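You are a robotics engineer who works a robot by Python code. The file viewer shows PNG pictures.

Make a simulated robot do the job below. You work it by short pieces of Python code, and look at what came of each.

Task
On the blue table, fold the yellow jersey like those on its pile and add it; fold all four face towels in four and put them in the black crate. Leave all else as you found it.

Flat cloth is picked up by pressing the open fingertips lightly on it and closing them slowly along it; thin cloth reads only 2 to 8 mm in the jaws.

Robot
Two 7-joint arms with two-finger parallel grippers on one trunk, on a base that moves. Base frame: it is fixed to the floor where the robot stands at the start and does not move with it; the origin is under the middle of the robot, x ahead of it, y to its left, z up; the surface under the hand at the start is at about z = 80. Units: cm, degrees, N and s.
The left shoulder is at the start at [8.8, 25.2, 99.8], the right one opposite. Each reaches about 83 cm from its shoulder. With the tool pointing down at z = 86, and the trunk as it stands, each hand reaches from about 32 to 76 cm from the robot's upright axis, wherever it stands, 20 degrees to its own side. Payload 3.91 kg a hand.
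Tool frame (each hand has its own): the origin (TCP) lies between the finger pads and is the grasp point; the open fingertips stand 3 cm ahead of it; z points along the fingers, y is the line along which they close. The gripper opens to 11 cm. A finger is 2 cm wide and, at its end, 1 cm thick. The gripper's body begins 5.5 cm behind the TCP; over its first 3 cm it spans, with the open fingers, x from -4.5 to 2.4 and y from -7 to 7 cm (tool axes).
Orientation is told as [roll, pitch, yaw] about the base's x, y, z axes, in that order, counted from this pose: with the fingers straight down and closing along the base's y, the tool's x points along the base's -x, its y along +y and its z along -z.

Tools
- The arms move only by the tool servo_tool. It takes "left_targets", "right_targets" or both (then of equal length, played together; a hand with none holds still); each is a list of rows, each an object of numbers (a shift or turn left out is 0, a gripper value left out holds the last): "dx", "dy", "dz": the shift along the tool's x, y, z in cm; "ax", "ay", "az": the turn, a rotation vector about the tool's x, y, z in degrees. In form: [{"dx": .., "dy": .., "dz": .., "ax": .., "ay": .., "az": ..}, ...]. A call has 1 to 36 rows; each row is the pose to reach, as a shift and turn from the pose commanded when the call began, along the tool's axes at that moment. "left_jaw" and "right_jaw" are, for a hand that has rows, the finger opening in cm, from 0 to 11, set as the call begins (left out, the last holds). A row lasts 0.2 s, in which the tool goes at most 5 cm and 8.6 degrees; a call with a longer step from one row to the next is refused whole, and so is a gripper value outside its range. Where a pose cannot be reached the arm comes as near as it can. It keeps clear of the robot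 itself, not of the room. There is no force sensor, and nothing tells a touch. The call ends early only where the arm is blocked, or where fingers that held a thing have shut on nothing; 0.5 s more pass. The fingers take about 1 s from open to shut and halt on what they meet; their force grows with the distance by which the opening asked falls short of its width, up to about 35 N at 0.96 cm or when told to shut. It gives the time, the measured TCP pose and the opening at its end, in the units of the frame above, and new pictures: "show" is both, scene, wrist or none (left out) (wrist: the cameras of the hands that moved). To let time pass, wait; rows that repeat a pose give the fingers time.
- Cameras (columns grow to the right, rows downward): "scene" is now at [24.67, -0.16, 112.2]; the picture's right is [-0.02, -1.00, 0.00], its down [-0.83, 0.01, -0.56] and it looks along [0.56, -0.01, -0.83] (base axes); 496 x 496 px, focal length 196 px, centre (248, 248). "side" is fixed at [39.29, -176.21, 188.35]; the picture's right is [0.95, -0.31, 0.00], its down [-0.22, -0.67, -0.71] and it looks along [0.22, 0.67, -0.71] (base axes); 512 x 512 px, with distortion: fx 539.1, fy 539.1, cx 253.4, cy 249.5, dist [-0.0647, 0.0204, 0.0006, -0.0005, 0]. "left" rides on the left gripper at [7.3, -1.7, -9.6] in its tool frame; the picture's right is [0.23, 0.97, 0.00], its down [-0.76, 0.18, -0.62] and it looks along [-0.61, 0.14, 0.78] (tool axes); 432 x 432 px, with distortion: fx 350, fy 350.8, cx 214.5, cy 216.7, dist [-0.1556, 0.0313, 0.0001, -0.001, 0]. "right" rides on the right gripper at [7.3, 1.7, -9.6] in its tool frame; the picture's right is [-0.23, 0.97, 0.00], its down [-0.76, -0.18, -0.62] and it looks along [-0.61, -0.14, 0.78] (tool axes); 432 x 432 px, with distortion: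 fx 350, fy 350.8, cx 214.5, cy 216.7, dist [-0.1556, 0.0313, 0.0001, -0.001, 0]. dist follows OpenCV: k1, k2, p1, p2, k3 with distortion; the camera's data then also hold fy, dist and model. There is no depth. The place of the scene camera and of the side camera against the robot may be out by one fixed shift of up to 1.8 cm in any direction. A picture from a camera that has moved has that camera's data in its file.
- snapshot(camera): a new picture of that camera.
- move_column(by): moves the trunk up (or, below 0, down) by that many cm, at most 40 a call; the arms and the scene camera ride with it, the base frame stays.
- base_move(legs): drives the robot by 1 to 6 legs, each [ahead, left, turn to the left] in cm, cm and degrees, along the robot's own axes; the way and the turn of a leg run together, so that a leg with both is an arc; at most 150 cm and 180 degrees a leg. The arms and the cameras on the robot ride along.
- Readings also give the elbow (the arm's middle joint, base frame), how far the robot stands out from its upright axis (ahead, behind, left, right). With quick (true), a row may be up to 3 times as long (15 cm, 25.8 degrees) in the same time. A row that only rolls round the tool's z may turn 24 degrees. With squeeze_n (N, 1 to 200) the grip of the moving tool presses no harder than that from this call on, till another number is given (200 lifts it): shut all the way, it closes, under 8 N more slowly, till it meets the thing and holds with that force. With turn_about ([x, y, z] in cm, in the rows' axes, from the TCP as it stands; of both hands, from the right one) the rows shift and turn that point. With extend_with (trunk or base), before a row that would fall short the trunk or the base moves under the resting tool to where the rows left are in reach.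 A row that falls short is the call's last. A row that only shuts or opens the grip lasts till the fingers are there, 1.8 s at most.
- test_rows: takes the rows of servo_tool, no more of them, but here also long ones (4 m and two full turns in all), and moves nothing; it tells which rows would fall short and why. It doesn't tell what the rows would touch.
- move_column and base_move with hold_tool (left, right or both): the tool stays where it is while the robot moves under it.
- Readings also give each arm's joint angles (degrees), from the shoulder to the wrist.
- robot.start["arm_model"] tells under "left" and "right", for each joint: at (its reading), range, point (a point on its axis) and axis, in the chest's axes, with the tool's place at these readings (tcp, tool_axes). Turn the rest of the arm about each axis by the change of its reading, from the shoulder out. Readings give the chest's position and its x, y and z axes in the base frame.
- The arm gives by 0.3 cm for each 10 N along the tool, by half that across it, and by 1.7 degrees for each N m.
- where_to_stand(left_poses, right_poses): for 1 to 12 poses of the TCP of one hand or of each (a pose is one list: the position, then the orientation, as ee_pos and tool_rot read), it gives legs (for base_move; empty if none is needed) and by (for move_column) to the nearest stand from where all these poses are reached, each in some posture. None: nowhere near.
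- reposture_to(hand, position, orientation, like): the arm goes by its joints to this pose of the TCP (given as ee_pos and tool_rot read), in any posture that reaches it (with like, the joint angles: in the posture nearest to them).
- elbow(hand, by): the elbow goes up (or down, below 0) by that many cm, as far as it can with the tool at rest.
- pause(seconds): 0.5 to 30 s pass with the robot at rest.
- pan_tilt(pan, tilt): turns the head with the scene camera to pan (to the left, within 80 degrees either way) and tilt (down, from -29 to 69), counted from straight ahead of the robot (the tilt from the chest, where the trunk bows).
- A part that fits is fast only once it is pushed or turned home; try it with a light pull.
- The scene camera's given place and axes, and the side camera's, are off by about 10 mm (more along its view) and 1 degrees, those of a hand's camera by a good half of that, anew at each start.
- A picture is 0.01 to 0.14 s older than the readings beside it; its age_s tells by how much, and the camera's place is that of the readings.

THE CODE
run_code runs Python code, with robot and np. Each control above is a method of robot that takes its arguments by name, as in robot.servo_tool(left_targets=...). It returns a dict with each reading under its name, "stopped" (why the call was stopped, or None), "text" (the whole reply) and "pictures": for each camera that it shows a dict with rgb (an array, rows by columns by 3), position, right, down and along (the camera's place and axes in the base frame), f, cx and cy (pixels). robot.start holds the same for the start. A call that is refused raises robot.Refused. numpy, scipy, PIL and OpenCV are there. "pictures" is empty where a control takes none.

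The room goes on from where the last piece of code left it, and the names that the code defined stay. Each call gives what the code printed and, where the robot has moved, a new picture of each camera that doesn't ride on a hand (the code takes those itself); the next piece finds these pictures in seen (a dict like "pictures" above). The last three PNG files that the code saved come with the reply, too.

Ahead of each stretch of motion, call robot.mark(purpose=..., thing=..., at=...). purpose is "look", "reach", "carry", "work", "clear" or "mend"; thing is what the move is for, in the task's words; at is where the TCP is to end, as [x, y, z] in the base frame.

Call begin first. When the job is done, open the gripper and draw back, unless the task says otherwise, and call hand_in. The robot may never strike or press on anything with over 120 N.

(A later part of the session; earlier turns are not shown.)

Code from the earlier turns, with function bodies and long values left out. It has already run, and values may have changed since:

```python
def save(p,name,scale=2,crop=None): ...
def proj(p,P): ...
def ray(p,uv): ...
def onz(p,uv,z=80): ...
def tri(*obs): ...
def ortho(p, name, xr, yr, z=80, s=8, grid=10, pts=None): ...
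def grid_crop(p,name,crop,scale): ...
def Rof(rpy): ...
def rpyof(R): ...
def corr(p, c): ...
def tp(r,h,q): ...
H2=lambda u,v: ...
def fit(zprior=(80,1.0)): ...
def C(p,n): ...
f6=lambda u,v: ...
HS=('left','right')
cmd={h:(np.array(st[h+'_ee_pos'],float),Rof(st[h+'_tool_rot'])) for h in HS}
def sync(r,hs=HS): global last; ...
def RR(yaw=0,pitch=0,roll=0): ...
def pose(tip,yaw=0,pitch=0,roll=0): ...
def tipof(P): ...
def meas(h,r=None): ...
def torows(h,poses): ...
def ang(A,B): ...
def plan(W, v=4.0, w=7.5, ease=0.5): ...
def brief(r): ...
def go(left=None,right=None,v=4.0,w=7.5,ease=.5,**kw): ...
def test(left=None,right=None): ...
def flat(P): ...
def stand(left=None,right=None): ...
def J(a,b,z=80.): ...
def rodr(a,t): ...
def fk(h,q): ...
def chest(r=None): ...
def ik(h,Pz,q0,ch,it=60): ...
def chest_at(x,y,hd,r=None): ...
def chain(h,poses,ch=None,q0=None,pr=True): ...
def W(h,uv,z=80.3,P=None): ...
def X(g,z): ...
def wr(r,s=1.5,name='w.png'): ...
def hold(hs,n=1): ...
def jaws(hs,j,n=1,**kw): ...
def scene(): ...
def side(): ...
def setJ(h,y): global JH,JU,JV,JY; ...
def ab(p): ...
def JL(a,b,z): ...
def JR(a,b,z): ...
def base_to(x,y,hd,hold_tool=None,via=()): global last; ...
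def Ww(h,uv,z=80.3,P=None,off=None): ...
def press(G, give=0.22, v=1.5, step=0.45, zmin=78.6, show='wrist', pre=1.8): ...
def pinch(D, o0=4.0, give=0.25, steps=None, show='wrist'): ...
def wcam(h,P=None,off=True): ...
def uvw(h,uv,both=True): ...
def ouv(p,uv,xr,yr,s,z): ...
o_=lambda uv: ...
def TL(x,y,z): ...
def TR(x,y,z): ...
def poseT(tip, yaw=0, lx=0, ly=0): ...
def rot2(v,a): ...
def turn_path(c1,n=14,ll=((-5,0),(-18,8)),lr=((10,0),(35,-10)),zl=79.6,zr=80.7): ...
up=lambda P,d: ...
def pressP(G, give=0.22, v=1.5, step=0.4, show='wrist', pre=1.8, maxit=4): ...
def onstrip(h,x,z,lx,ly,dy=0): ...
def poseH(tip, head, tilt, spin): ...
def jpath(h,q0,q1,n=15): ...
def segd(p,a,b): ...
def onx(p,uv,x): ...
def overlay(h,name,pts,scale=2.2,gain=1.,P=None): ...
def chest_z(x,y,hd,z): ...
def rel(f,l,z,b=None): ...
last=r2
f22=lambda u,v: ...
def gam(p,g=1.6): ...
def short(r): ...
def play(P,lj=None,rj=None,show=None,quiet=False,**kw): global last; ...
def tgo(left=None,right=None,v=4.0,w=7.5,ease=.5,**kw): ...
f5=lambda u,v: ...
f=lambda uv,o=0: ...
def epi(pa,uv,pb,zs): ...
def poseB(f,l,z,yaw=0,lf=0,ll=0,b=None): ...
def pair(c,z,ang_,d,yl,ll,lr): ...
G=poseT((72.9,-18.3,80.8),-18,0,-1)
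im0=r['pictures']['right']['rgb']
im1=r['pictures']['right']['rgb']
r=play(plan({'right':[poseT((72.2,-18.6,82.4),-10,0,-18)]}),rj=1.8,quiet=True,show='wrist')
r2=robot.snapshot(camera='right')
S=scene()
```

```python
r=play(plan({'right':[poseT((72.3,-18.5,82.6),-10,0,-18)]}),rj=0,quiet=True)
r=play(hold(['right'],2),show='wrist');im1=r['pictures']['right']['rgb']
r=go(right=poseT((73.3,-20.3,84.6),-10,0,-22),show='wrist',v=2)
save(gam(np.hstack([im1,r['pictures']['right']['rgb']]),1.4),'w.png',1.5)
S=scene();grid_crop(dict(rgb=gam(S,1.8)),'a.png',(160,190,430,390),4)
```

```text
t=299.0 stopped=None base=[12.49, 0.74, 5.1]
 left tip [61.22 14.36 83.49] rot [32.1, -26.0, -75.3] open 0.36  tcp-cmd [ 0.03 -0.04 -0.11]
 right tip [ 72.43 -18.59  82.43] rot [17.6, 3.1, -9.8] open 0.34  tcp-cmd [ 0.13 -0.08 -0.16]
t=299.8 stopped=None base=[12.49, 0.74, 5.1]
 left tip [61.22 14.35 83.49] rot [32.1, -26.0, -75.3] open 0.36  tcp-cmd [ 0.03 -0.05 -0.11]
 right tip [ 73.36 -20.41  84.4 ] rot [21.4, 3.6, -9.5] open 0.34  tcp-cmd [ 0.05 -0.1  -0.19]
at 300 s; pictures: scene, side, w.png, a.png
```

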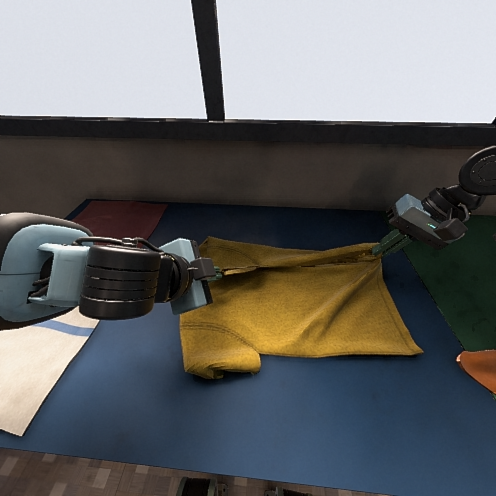

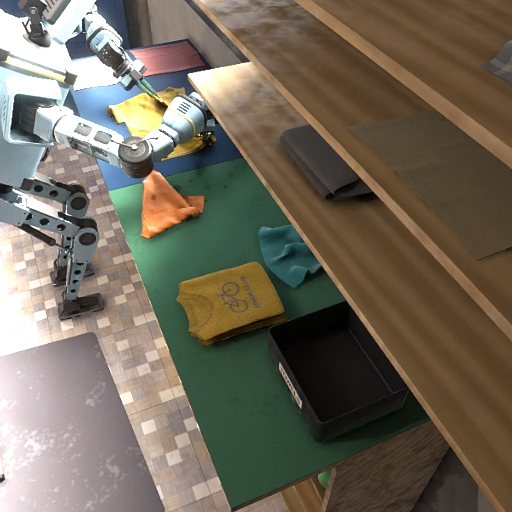

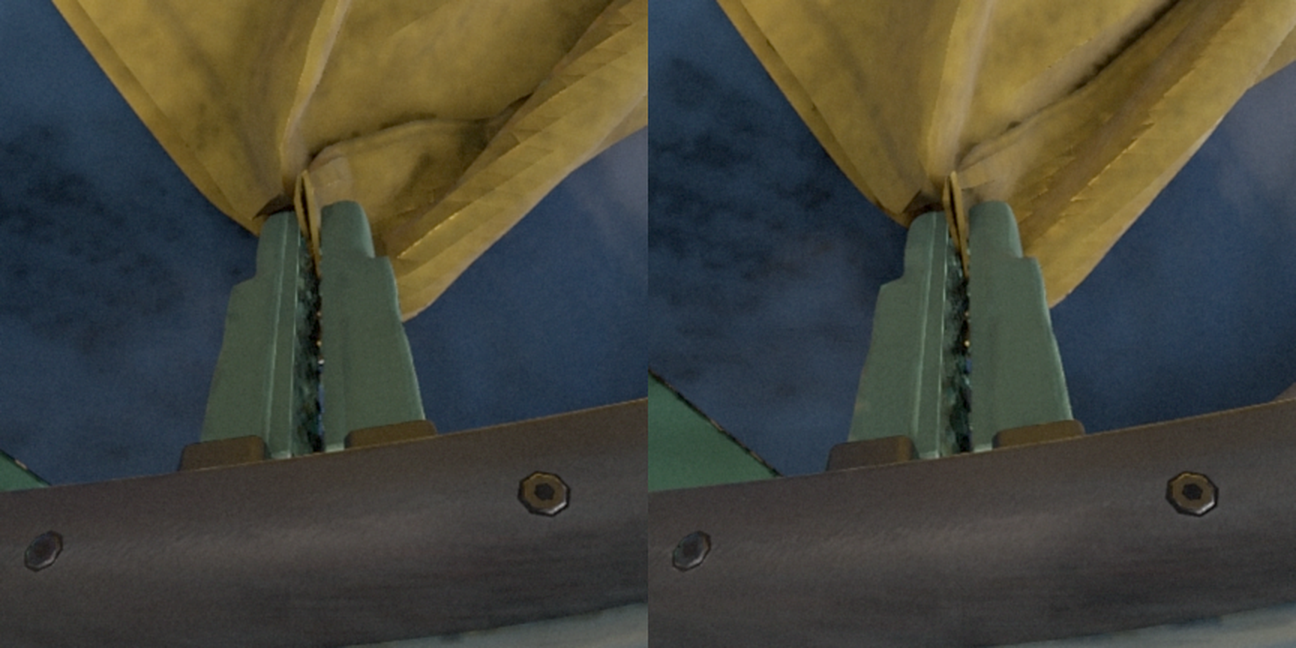

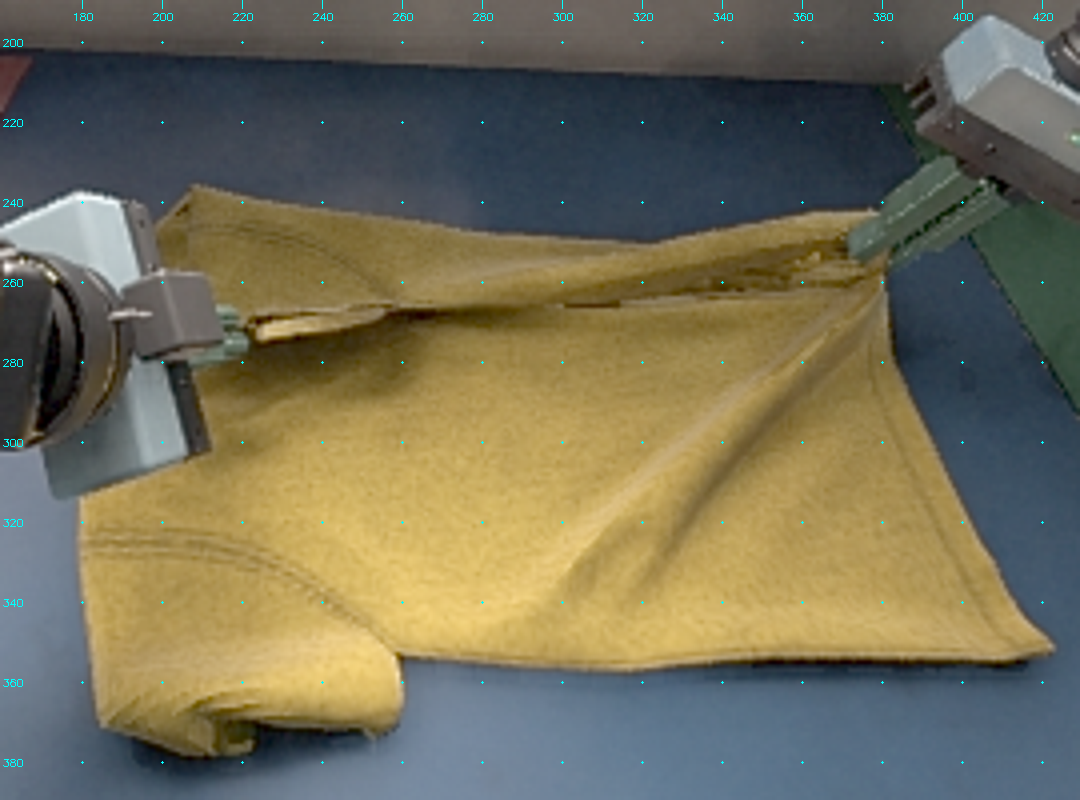

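```python
ortho(dict(S,rgb=gam(S,1.5)),'o.png',(35,88),(-30,35),z=80.5,s=14,grid=5)
Sd=side();ortho(Sd,'c.png',(35,88),(-30,35),z=80.8,s=14,grid=5)
```

```text
at 300 s; pictures: o.png, c.png
```

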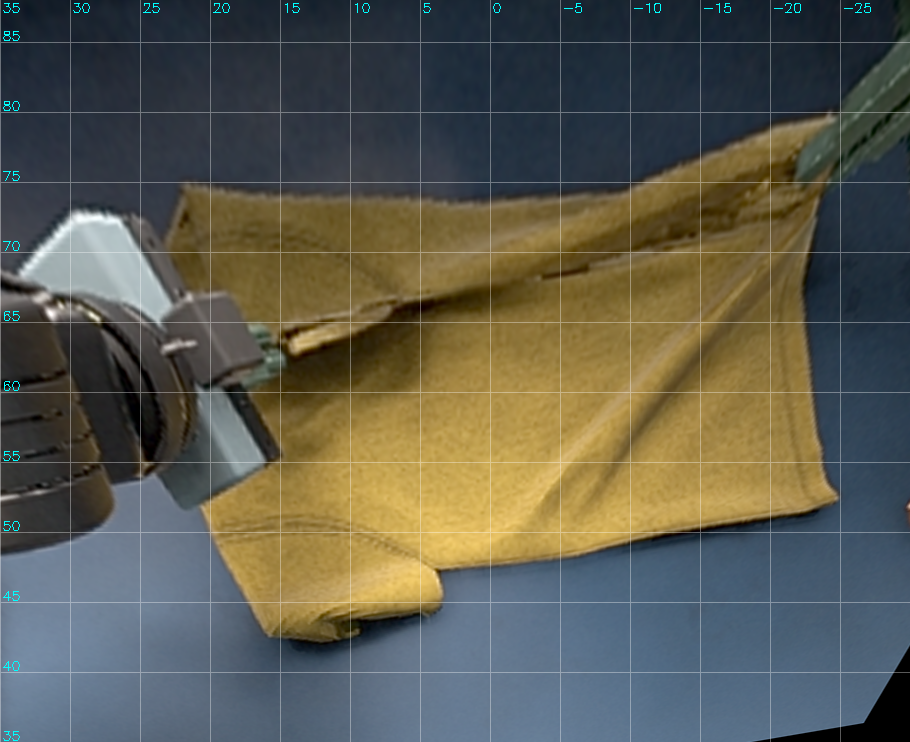

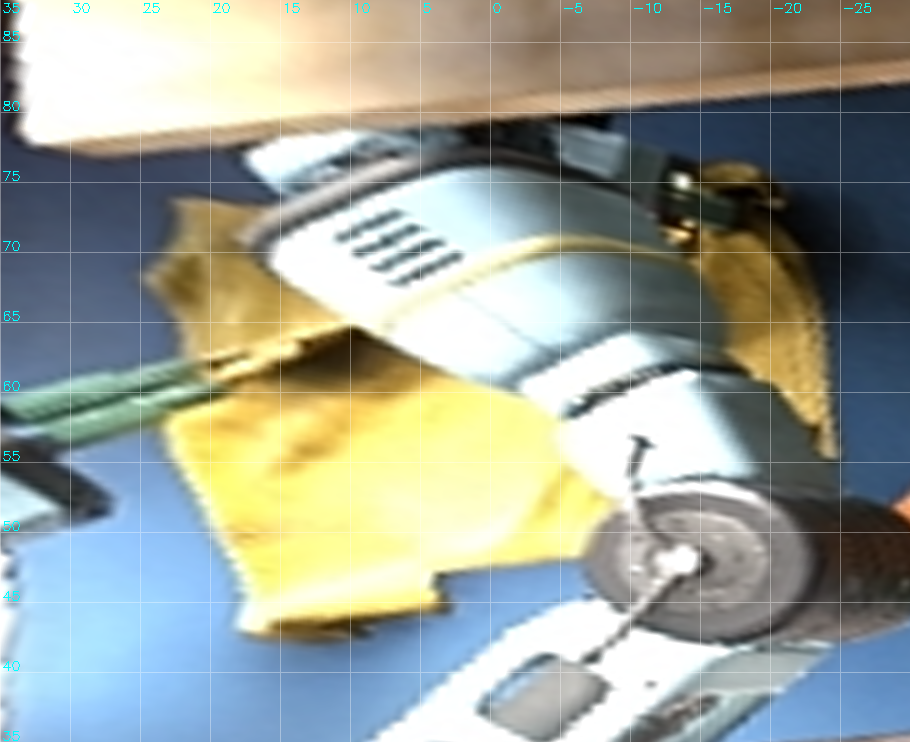

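```python
G=poseT((72.8,-20.0,80.75),-6,0,-3)
GL=poseT((60.8,12.6,83.2),-68,-40,14)
play(plan({'right':[up(G,1.2)],'left':[GL]},v=2),quiet=True)
r=pressP({'right':G},give=.2,pre=.6,step=.25)
d=rot2([0,-1],-6)
P0=cmd['right']
for j in (1.6,2.9,4.2):
    r=play({'right':[(P0[0]+np.r_[d*(j-.35)/2,0],P0[1])]},rj=j,quiet=True,show='wrist')
print(brief(r));save(gam(r['pictures']['right'],1.4),'w.png',1.5)
S=scene();grid_crop(dict(rgb=gam(S,1.8)),'a.png',(160,190,440,390),4)
```

```text
t=301.9 stopped=None base=[12.49, 0.74, 5.1]
 left tip [60.79 12.56 83.21] rot [34.4, -26.7, -76.3] open 0.36  tcp-cmd [-0.01 -0.03  0.  ]
 right tip [ 72.96 -20.08  81.02] rot [3.0, 0.0, -6.4] open 0.33  tcp-cmd [ 0.14 -0.08  0.47]
t=304.1 stopped=None base=[12.49, 0.74, 5.1]
 left tip [60.84 12.59 83.15] rot [34.3, -26.7, -76.2] open 0.36  tcp-cmd [ 0.04  0.   -0.06]
 right tip [ 72.75 -21.93  80.62] rot [2.9, 0.4, -6.3] open 4.24  tcp-cmd [ 0.15 -0.01  0.07]
at 304 s; pictures: scene, side, w.png, a.png
```

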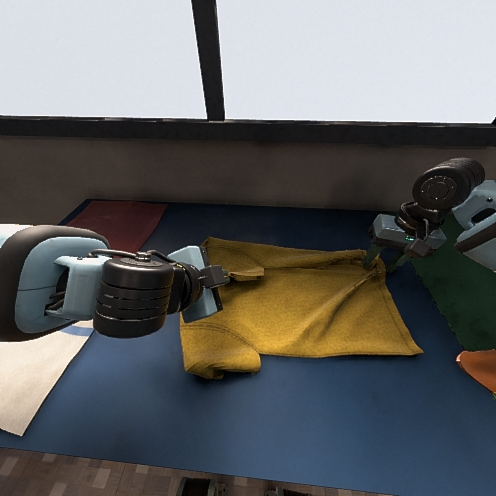

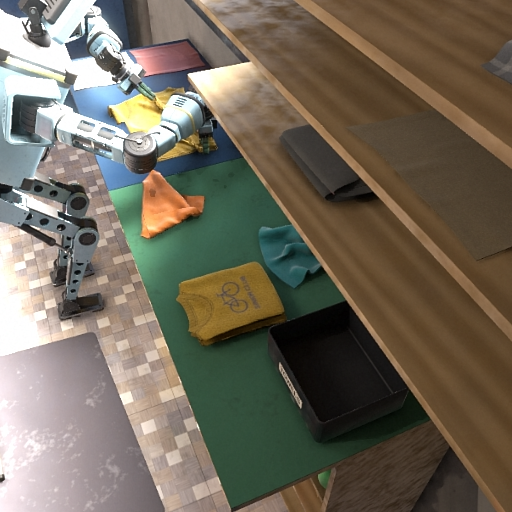

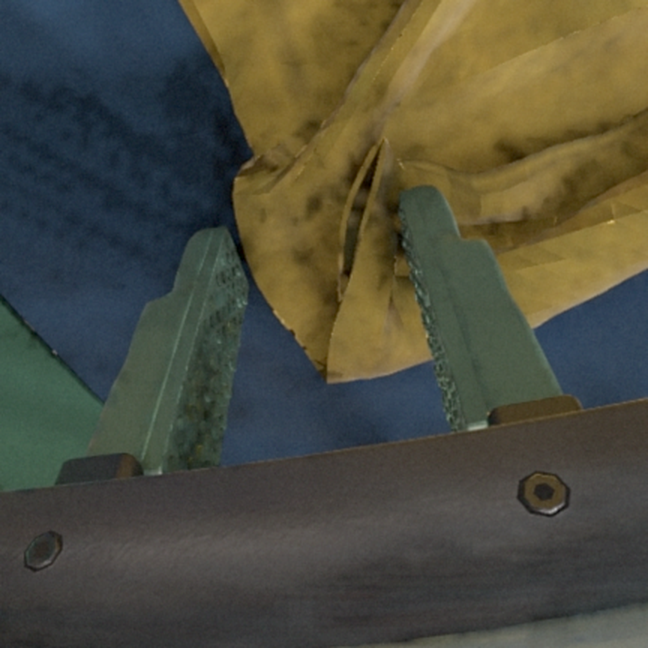

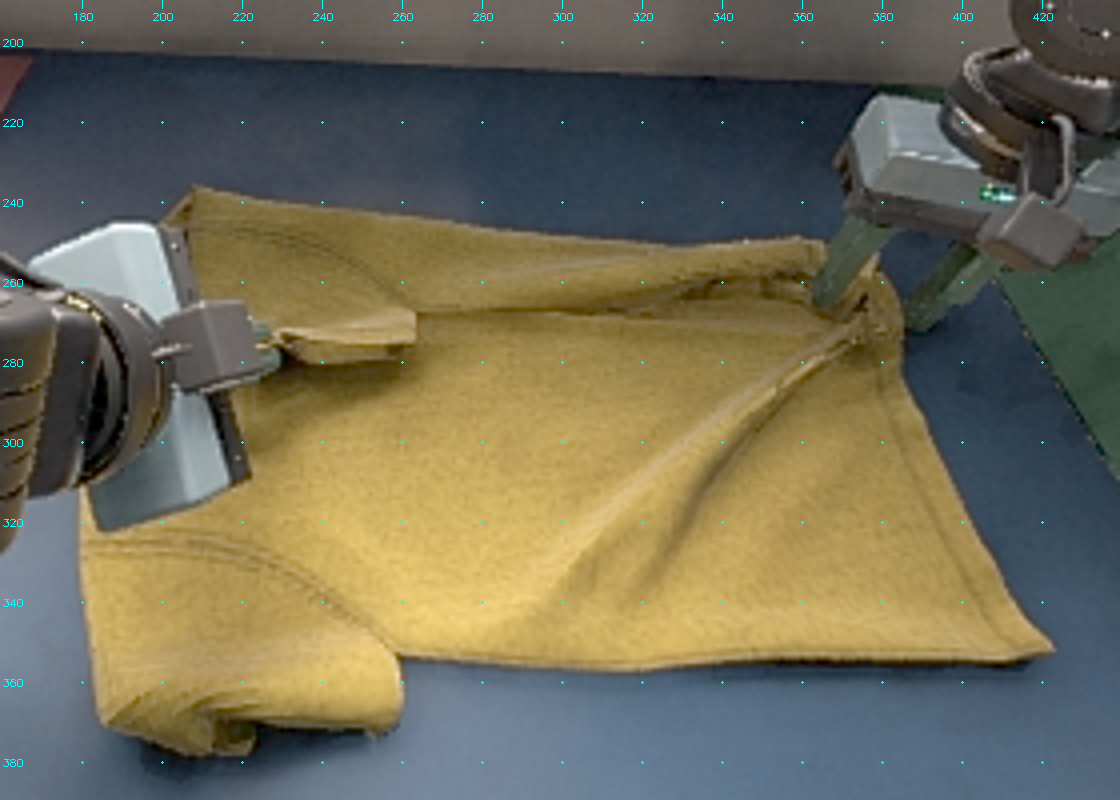

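```python
robot.mark(purpose="clear",thing="yellow jersey",at=[52,-24,92])
PR=cmd['right'];t=tipof(PR)
play({'left':[cmd['left']]*2,'right':[up(PR,.55),up(PR,.65)]},lj=2.2,quiet=True)
WR=[poseT(t+[-.6,-3.2,.9],-6,0,-3),poseT(t+[-3,-6,5],-15,0,-5),poseT((54,-29,94),-70,-5,-8)]
WL=[poseT((59.2,12.8,84.3),-68,-40,14),poseT((55,15,89),-70,-30,12),poseT((47,24,94),-75,-8,10)]
r=tgo(left=WL,right=WR,v=3.2,show='wrist');wr(r)
S=scene();ortho(dict(S,rgb=gam(S,1.5)),'o.png',(35,88),(-30,35),z=80.5,s=14,grid=5)
```

```text
t=307.9 stopped=None base=[12.49, 0.74, 5.1]
 left tip [47.02 23.91 93.9 ] rot [5.3, -12.0, -75.6] open 2.16  tcp-cmd [ 0.02 -0.08 -0.11]
 right tip [ 54.07 -29.02  93.89] rot [7.4, 5.4, -69.8] open 4.23  tcp-cmd [ 0.06 -0.   -0.11]
at 308 s; pictures: scene, side, w.png, o.png
```

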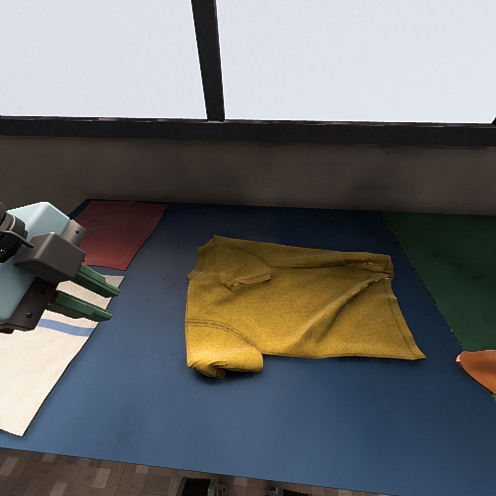

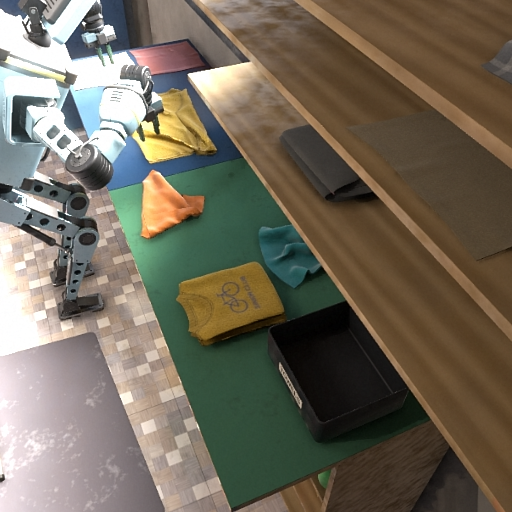

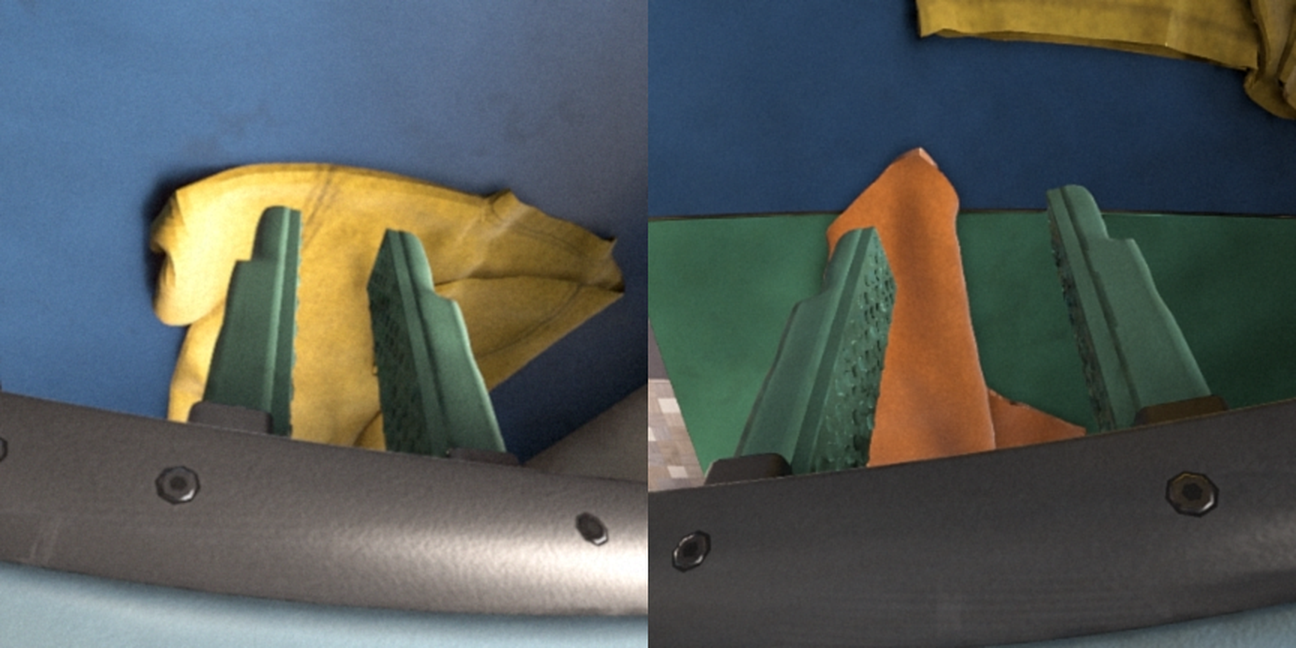

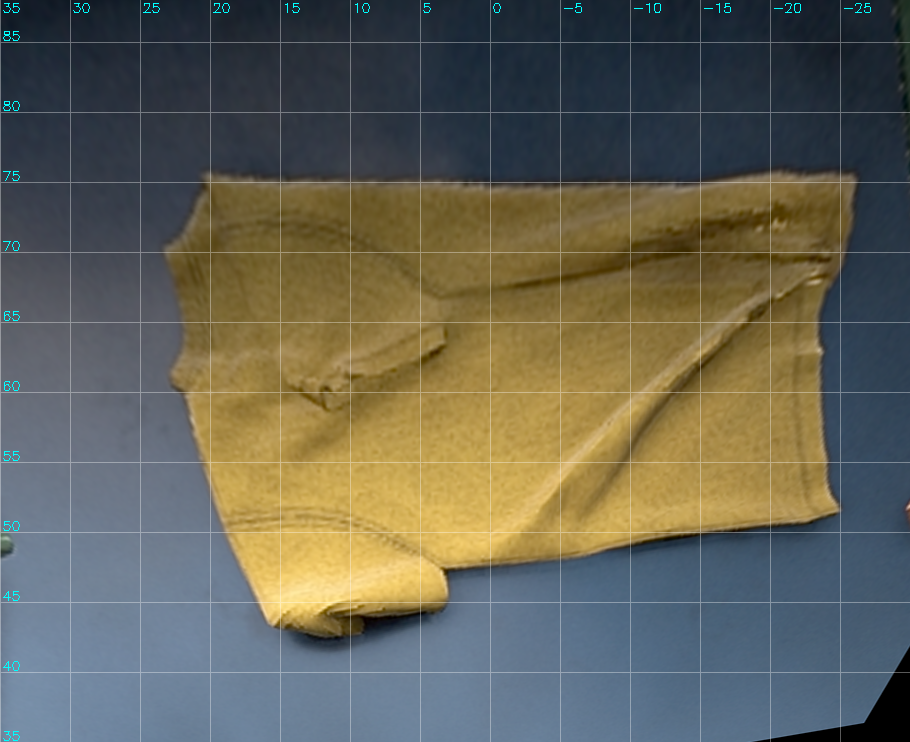

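```python
robot.mark(purpose="reach",thing="yellow jersey",at=[43,12,88])
r=tgo(left=poseT((43.5,11,87.5),-85,-8,8),right=poseT((53.2,-23,85.5),-88,-5,-5),lj=4,rj=4,show='wrist');wr(r)
L=wcam('left',off=False);R_=wcam('right',off=False)
ortho(dict(L,rgb=gam(L,1.0)),'o.png',(36,56),(0,22),z=81.0,s=36,grid=2)
ortho(dict(R_,rgb=gam(R_,1.3)),'o2.png',(46,62),(-30,-14),z=80.6,s=36,grid=2)
```

```text
t=309.2 stopped=None base=[12.49, 0.74, 5.1]
 left tip [43.54 10.94 87.4 ] rot [7.4, -8.6, -85.3] open 3.96  tcp-cmd [ 0.04 -0.07 -0.1 ]
 right tip [ 53.24 -22.96  85.33] rot [5.1, 4.4, -87.9] open 3.93  tcp-cmd [ 0.04  0.06 -0.17]
at 309 s; pictures: scene, side, w.png, o.png, o2.png
```

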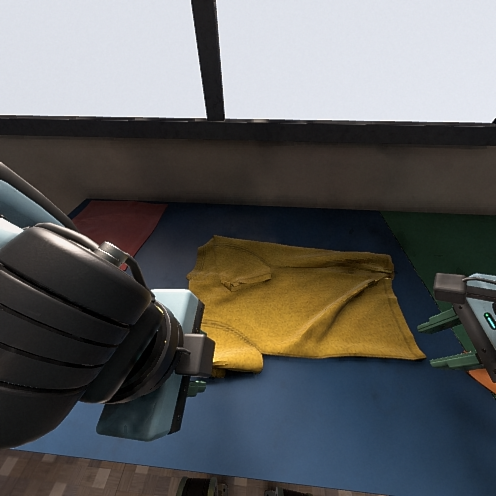

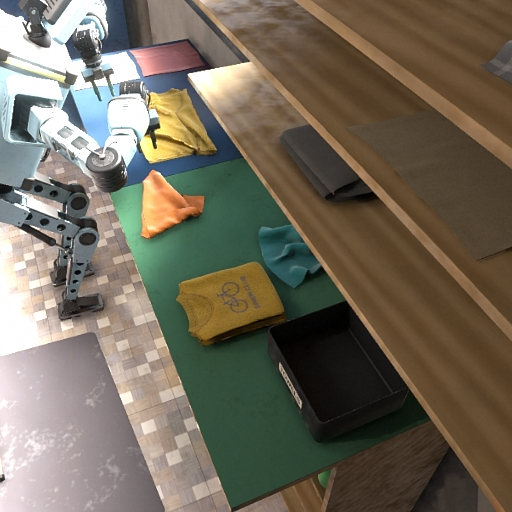

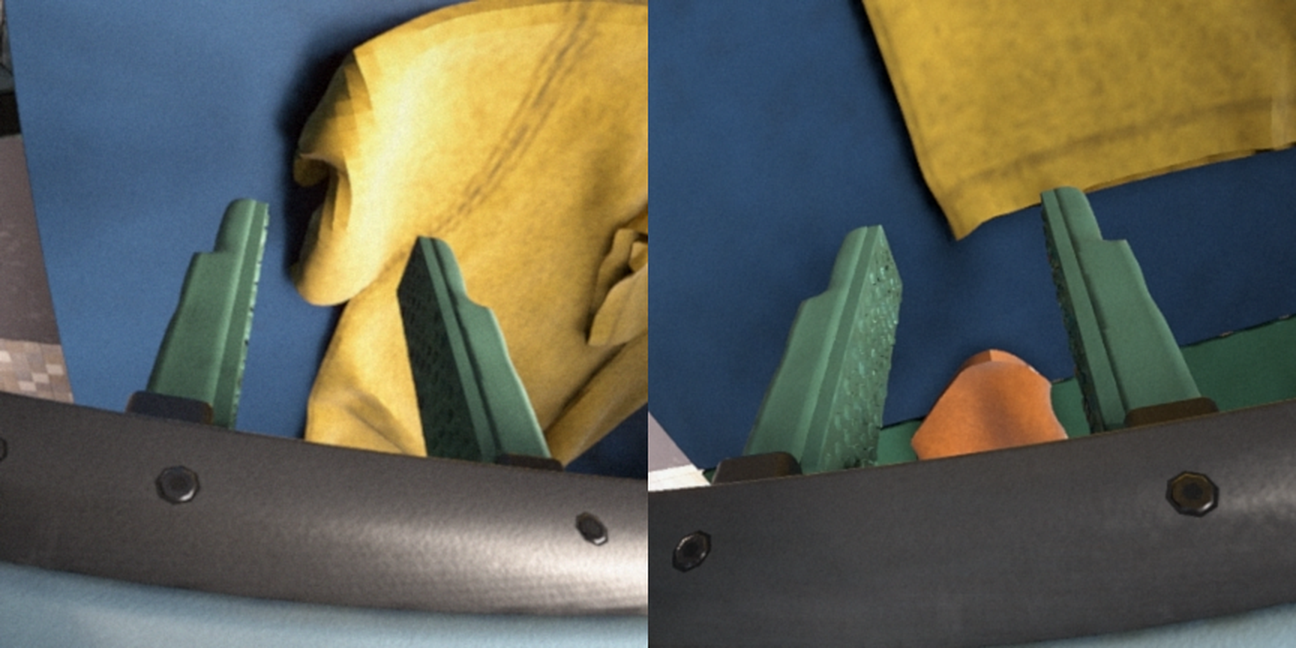

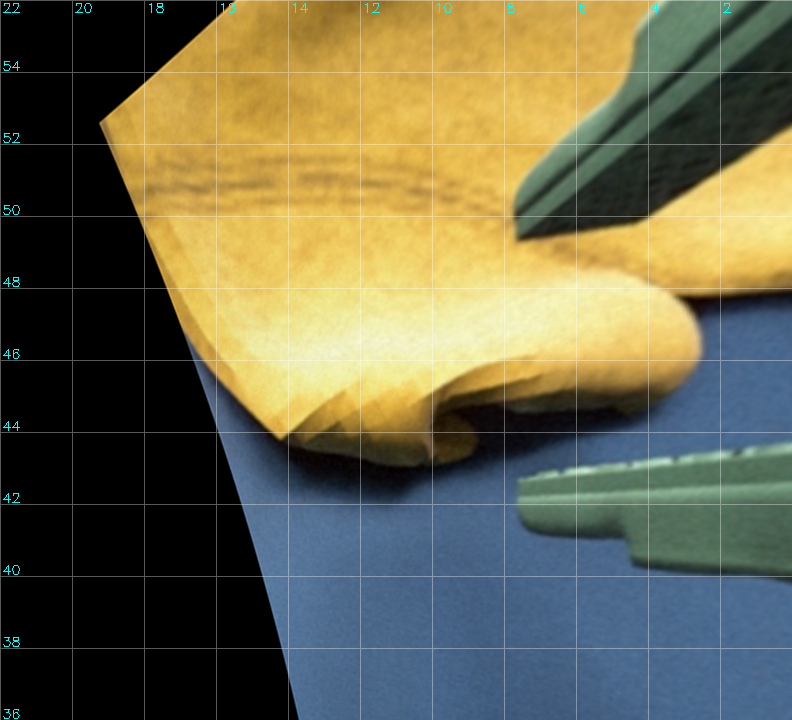

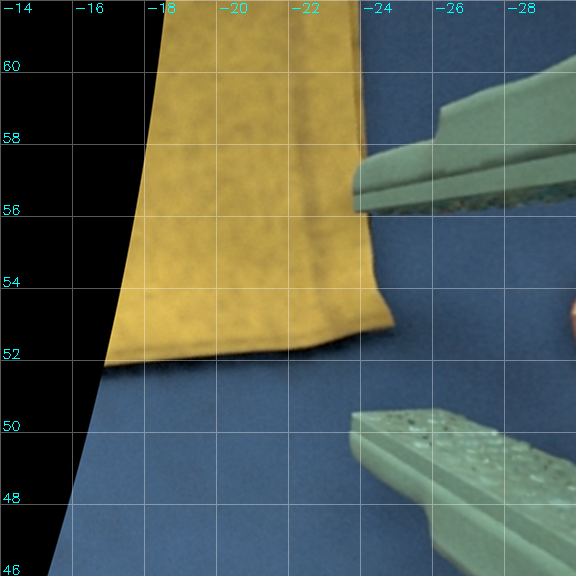

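```python
robot.mark(purpose="reach",thing="yellow jersey",at=[44,12.6,83])
GL=poseT((44.0,12.4,80.2),-86,-5,5);GR=poseT((53.4,-22.3,80.55),-88,-5.5,0)
play(plan({'left':[up(GL,4)],'right':[up(GR,2.5)]}),lj=5.2,rj=3.5,quiet=True)
r=pressP({'left':GL,'right':GR},pre=1.2);a=np.hstack([r['pictures'][h]['rgb'] for h in HS])
save(a,'w.png',1.5)
```

```text
t=310.9 stopped=None base=[12.49, 0.74, 5.1]
 left tip [43.96 12.36 80.25] rot [4.5, -5.3, -86.3] open 5.14  tcp-cmd [-0.03 -0.04  0.27]
 right tip [ 53.5  -22.41  80.48] rot [5.4, -0.6, -88.2] open 3.52  tcp-cmd [ 0.11 -0.09  0.15]
at 311 s; pictures: scene, side, w.png
```

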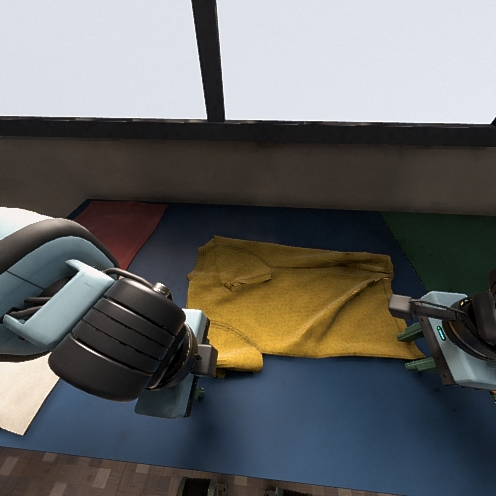

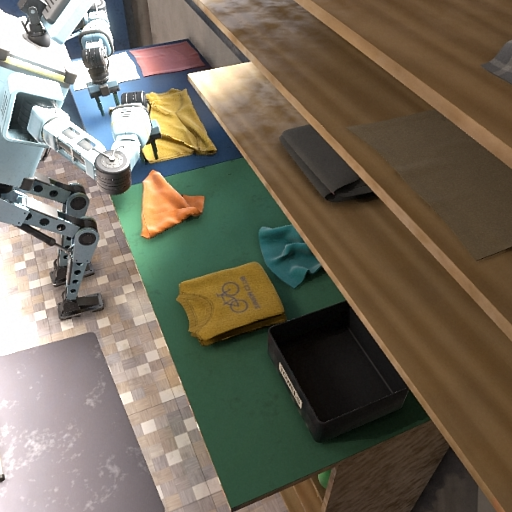

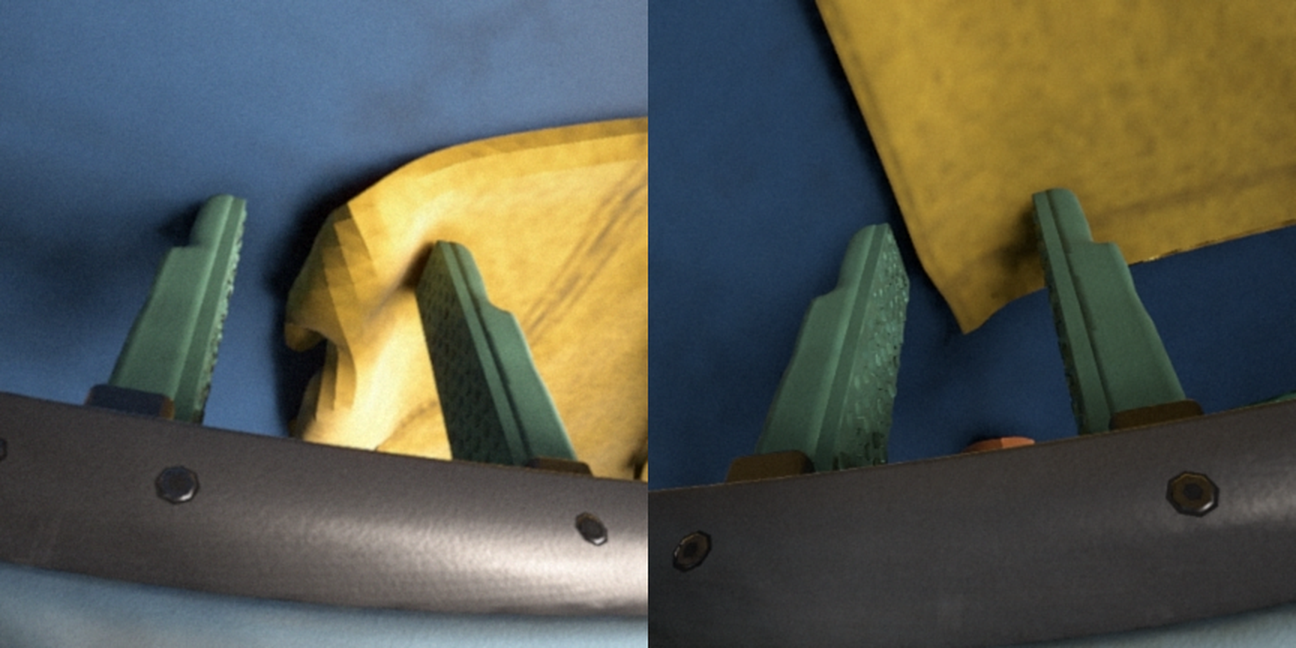

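```python
def pinch2(D,give=.25,n=3,show='wrist'):
    P0={h:(np.r_[cmd[h][0][:2],meas(h)[0][2]-give],cmd[h][1]) for h in D};o0={h:last[h+'_opening'] for h in D}
    for k in range(1,n+1):
        j={h:float(o0[h]*(1-k/n)) for h in D}
        r=play({h:[(P0[h][0]+min(1,(o0[h]-j[h])/(o0[h]-.4))*np.r_[np.asarray(D[h],float)[:2],0],P0[h][1])] for h in D},lj=j.get('left'),rj=j.get('right'),quiet=True,show=show if k==n else None)
    print(brief(r));return r
r=pinch2({'left':[2.0,0],'right':[1.25,0]},give=.3);a=np.hstack([r['pictures'][h]['rgb'] for h in HS])
robot.mark(purpose="work",thing="yellow jersey",at=[46,12.4,87])
r=tgo(left=[poseT((46,12.6,83),-86,-7,5),poseT((46.5,12.6,85),-86,-8,5)],right=[poseT((53.3,-23.0,82.2),-88,-10,-3),poseT((51.6,-23.8,82.8),-88,-14,-4)],v=1.5,show='wrist')
save(np.vstack([a,np.hstack([r['pictures'][h]['rgb'] for h in HS])]),'w.png',1.2)
S=scene();ortho(dict(S,rgb=gam(S,1.5)),'o.png',(35,88),(-30,35),z=80.5,s=14,grid=5)
```

```text
t=313.4 stopped=None base=[12.49, 0.74, 5.1]
 left tip [46.03 12.36 80.07] rot [4.9, -5.5, -86.0] open 0.39  tcp-cmd [ 0.01 -0.03  0.12]
 right tip [ 54.73 -22.35  80.42] rot [5.8, -0.2, -88.1] open 0.32  tcp-cmd [ 0.07 -0.05  0.23]
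right hand would fall short: row 4 (row 4: joint 4 at its end (1 is at the shoulder); short by 1.2 cm and 2.0 degrees; the last pose is in reach with the trunk moved by 10.0 cm; with extend_with the robot looks for a place from which the rows are in reach)
Traceback (most recent call last):
  File "code135", line 10, in <module>
    r=tgo(left=[poseT((46,12.6,83),-86,-7,5),poseT((46.5,12.6,85),-86,-8,5)],right=[poseT((53.3,-23.0,82.2),-88,-10,-3),poseT((51.6,-23.8,82.8),-88,-14,-4)],v=1.5,show='wrist')
  File "code84", line 21, in tgo
    if 'short' in t: print(t);raise RuntimeError('not in reach')
                              ^^^^^^^^^^^^^^^^^^^^^^^^^^^^^^^^^^
RuntimeError: not in reach
at 313 s; pictures: scene, side
```

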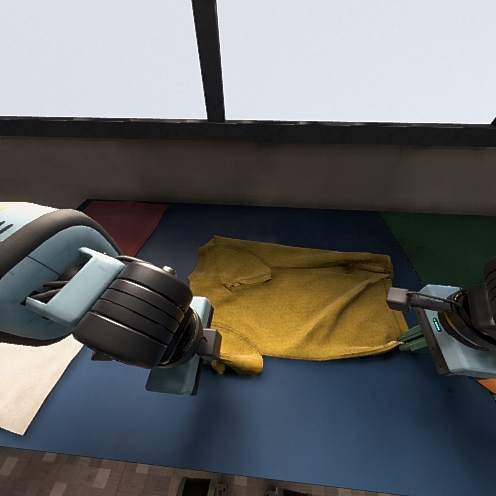

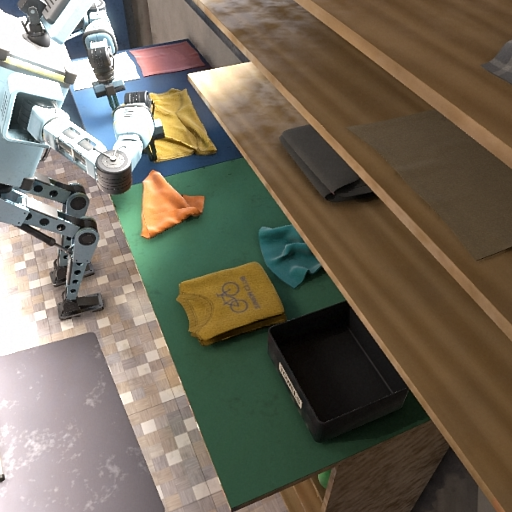

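```python
r=tgo(left=[poseT((46,12.6,83),-86,-7,5),poseT((46.5,12.6,85),-86,-8,5)],right=[poseT((53.3,-23.0,82.0),-88,-4,0),poseT((51.6,-23.8,82.5),-88,-2,0)],v=1.5,show='wrist')
save(np.vstack([a,np.hstack([r['pictures'][h]['rgb'] for h in HS])]),'w.png',1.2)
S=scene();ortho(dict(S,rgb=gam(S,1.5)),'o.png',(35,88),(-30,35),z=80.5,s=14,grid=5)
```

```text
t=314.6 stopped=None base=[12.49, 0.74, 5.1]
 left tip [46.49 12.56 84.96] rot [7.7, -5.7, -86.4] open 0.39  tcp-cmd [-0.01 -0.03 -0.04]
 right tip [ 51.68 -23.91  82.32] rot [2.1, -0.2, -88.0] open 0.30  tcp-cmd [ 0.07 -0.1  -0.18]
at 316 s; pictures: scene, side, w.png, o.png
```

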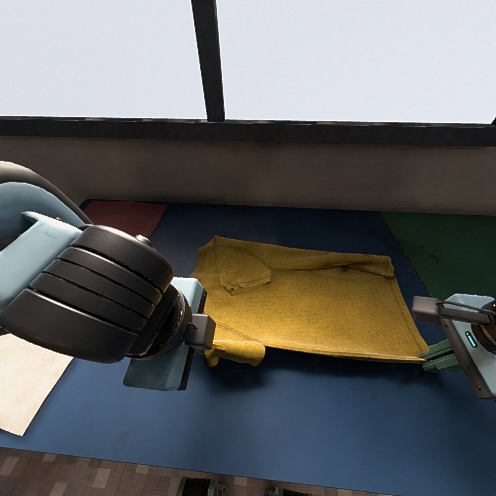

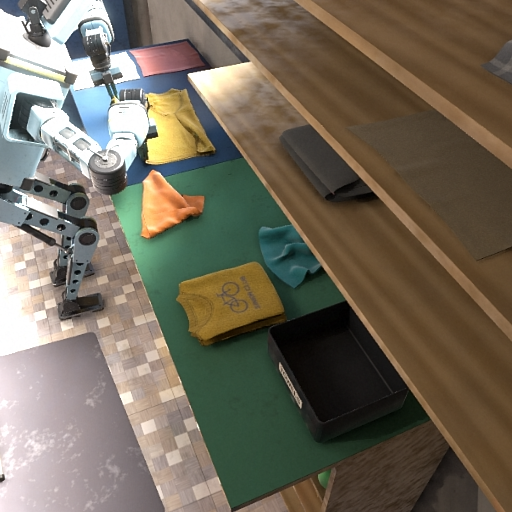

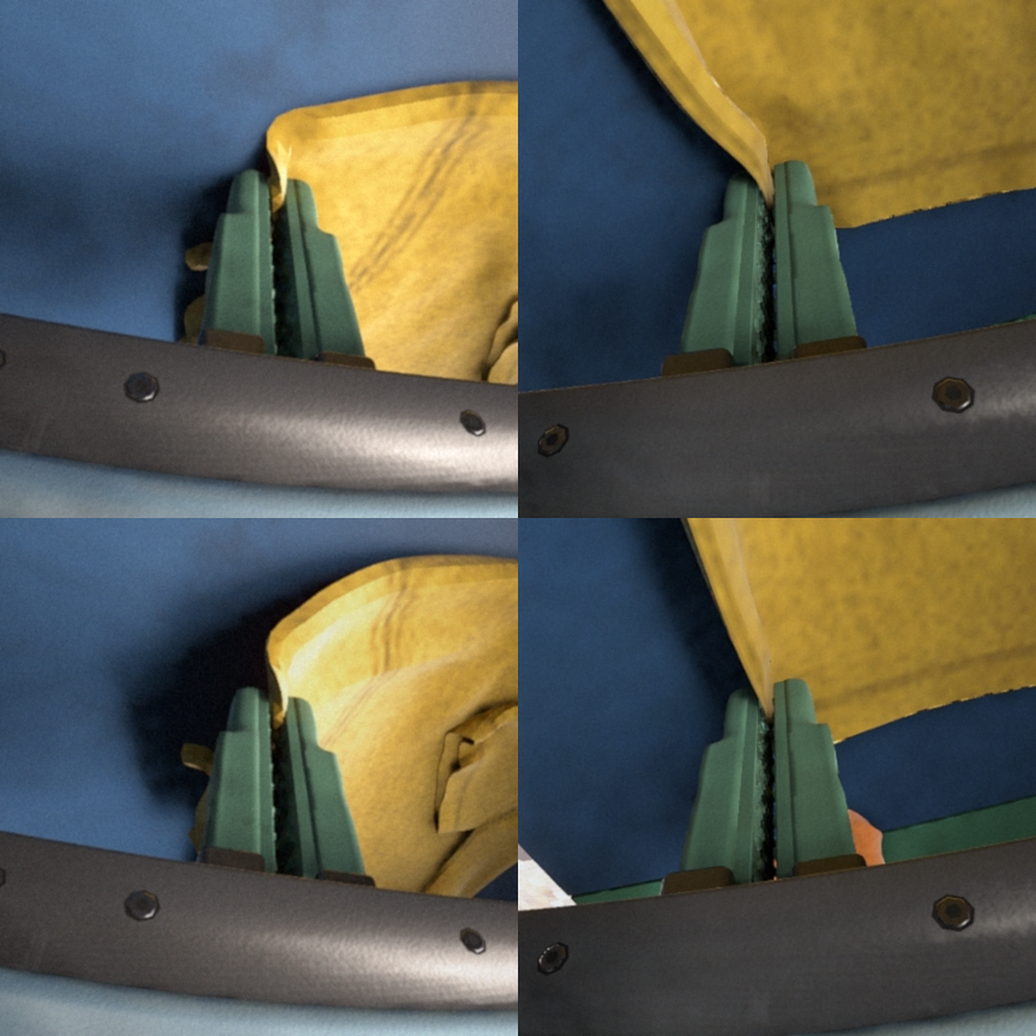

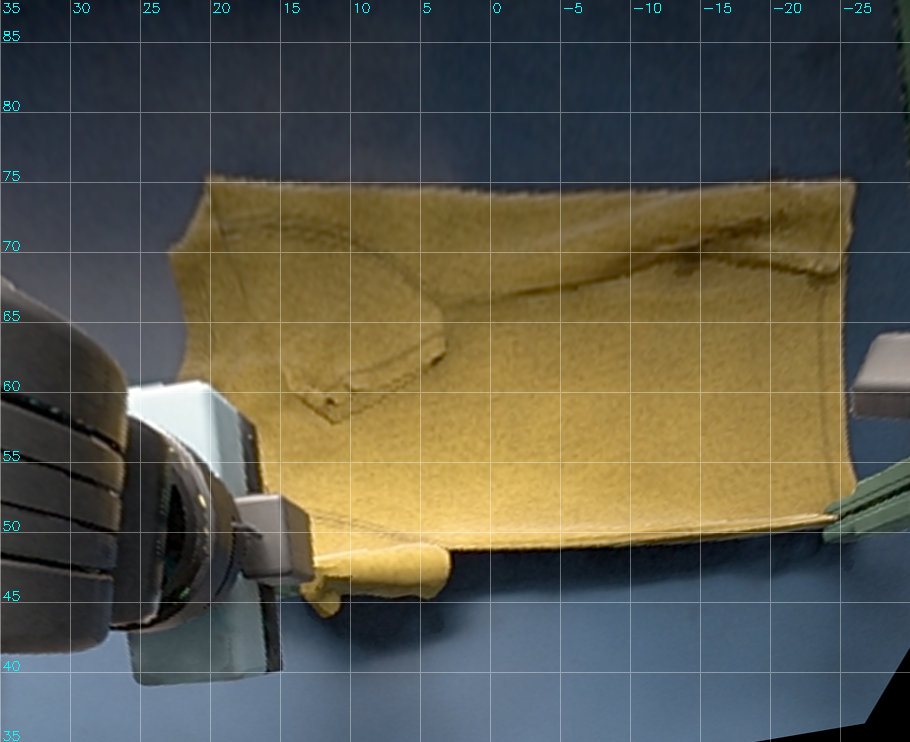

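```python
robot.mark(purpose="work",thing="yellow jersey",at=[67,12.5,86])
WL=[poseT((51,12.6,88.2),-87,0,5),poseT((57,12.6,88.8),-88,11,5),poseT((62,12.6,86.8),-88,23,5),poseT((65,12.6,84.6),-88,32,5)]
WR=[poseT((54.2,-23.8,84.2),-88,6,-2),poseT((57.5,-23.8,84.9),-88,16,-3),poseT((60.0,-23.8,84.4),-88,28,-4),poseT((61.4,-23.8,83.7),-88,38,-4)]
r=tgo(left=WL,right=WR,v=2.4,show='wrist');wr(r)
S=scene();ortho(dict(S,rgb=gam(S,1.5)),'o.png',(35,88),(-30,35),z=80.7,s=14,grid=5)
```

```text
t=319.0 stopped=None base=[12.49, 0.74, 5.1]
 left tip [65.05 12.6  84.47] rot [-32.0, -4.0, -86.7] open 0.39  tcp-cmd [ 0.04  0.02 -0.12]
 right tip [ 61.5  -23.82  83.5 ] rot [-37.9, 4.8, -89.7] open 0.30  tcp-cmd [ 0.09 -0.02 -0.2 ]
at 320 s; pictures: scene, side, w.png, o.png
```

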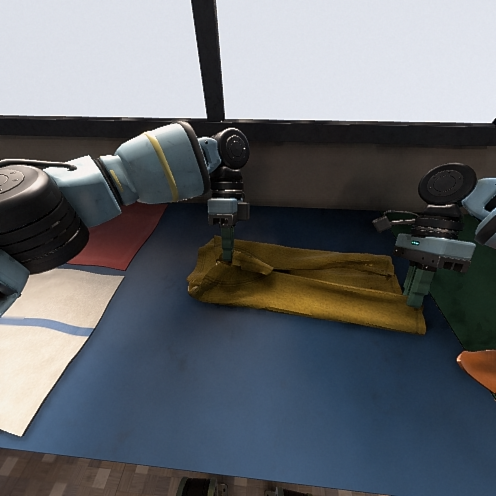

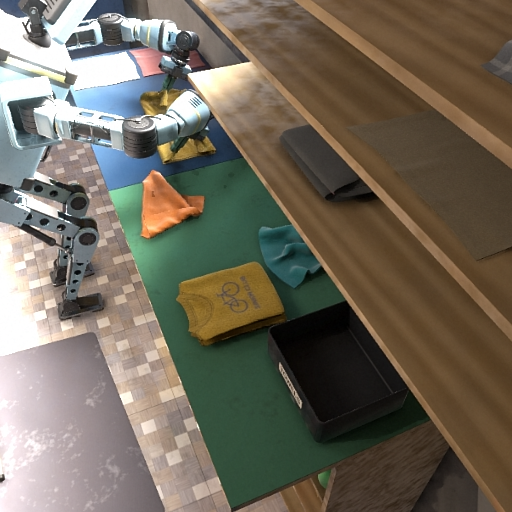

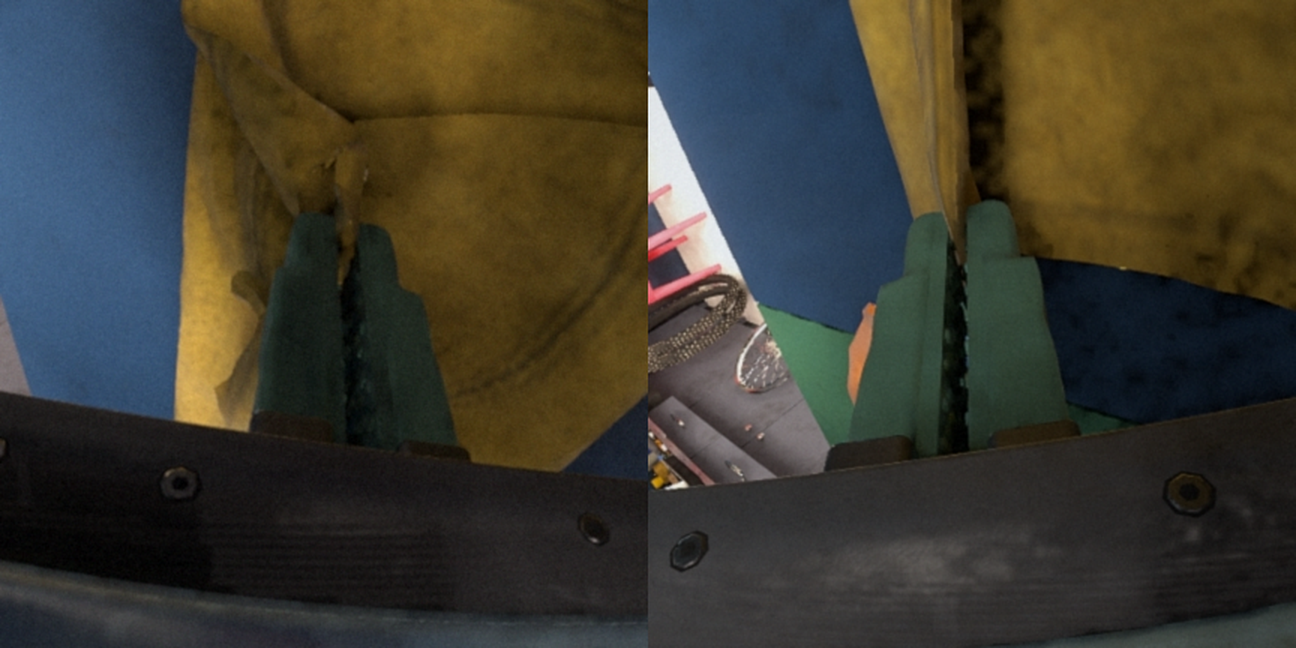

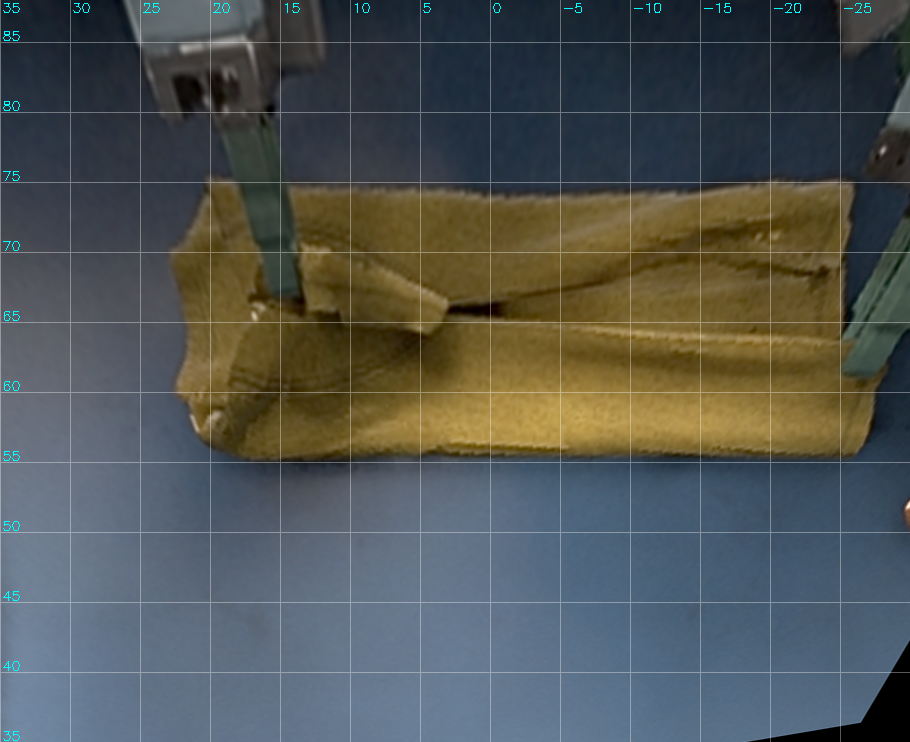

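```python
r=tgo(left=poseT((66.0,13.1,83.4),-88,35,5),right=poseT((61.6,-23.3,82.9),-88,44,-4),v=1.5,quiet=True)
S=scene();grid_crop(dict(rgb=gam(S,1.8)),'a.png',(175,215,300,325),7)
ortho(dict(S,rgb=gam(S,1.5)),'o.png',(45,88),(-30,30),z=80.7,s=14,grid=5)
```

```text
at 326 s; pictures: scene, side, a.png, o.png
```

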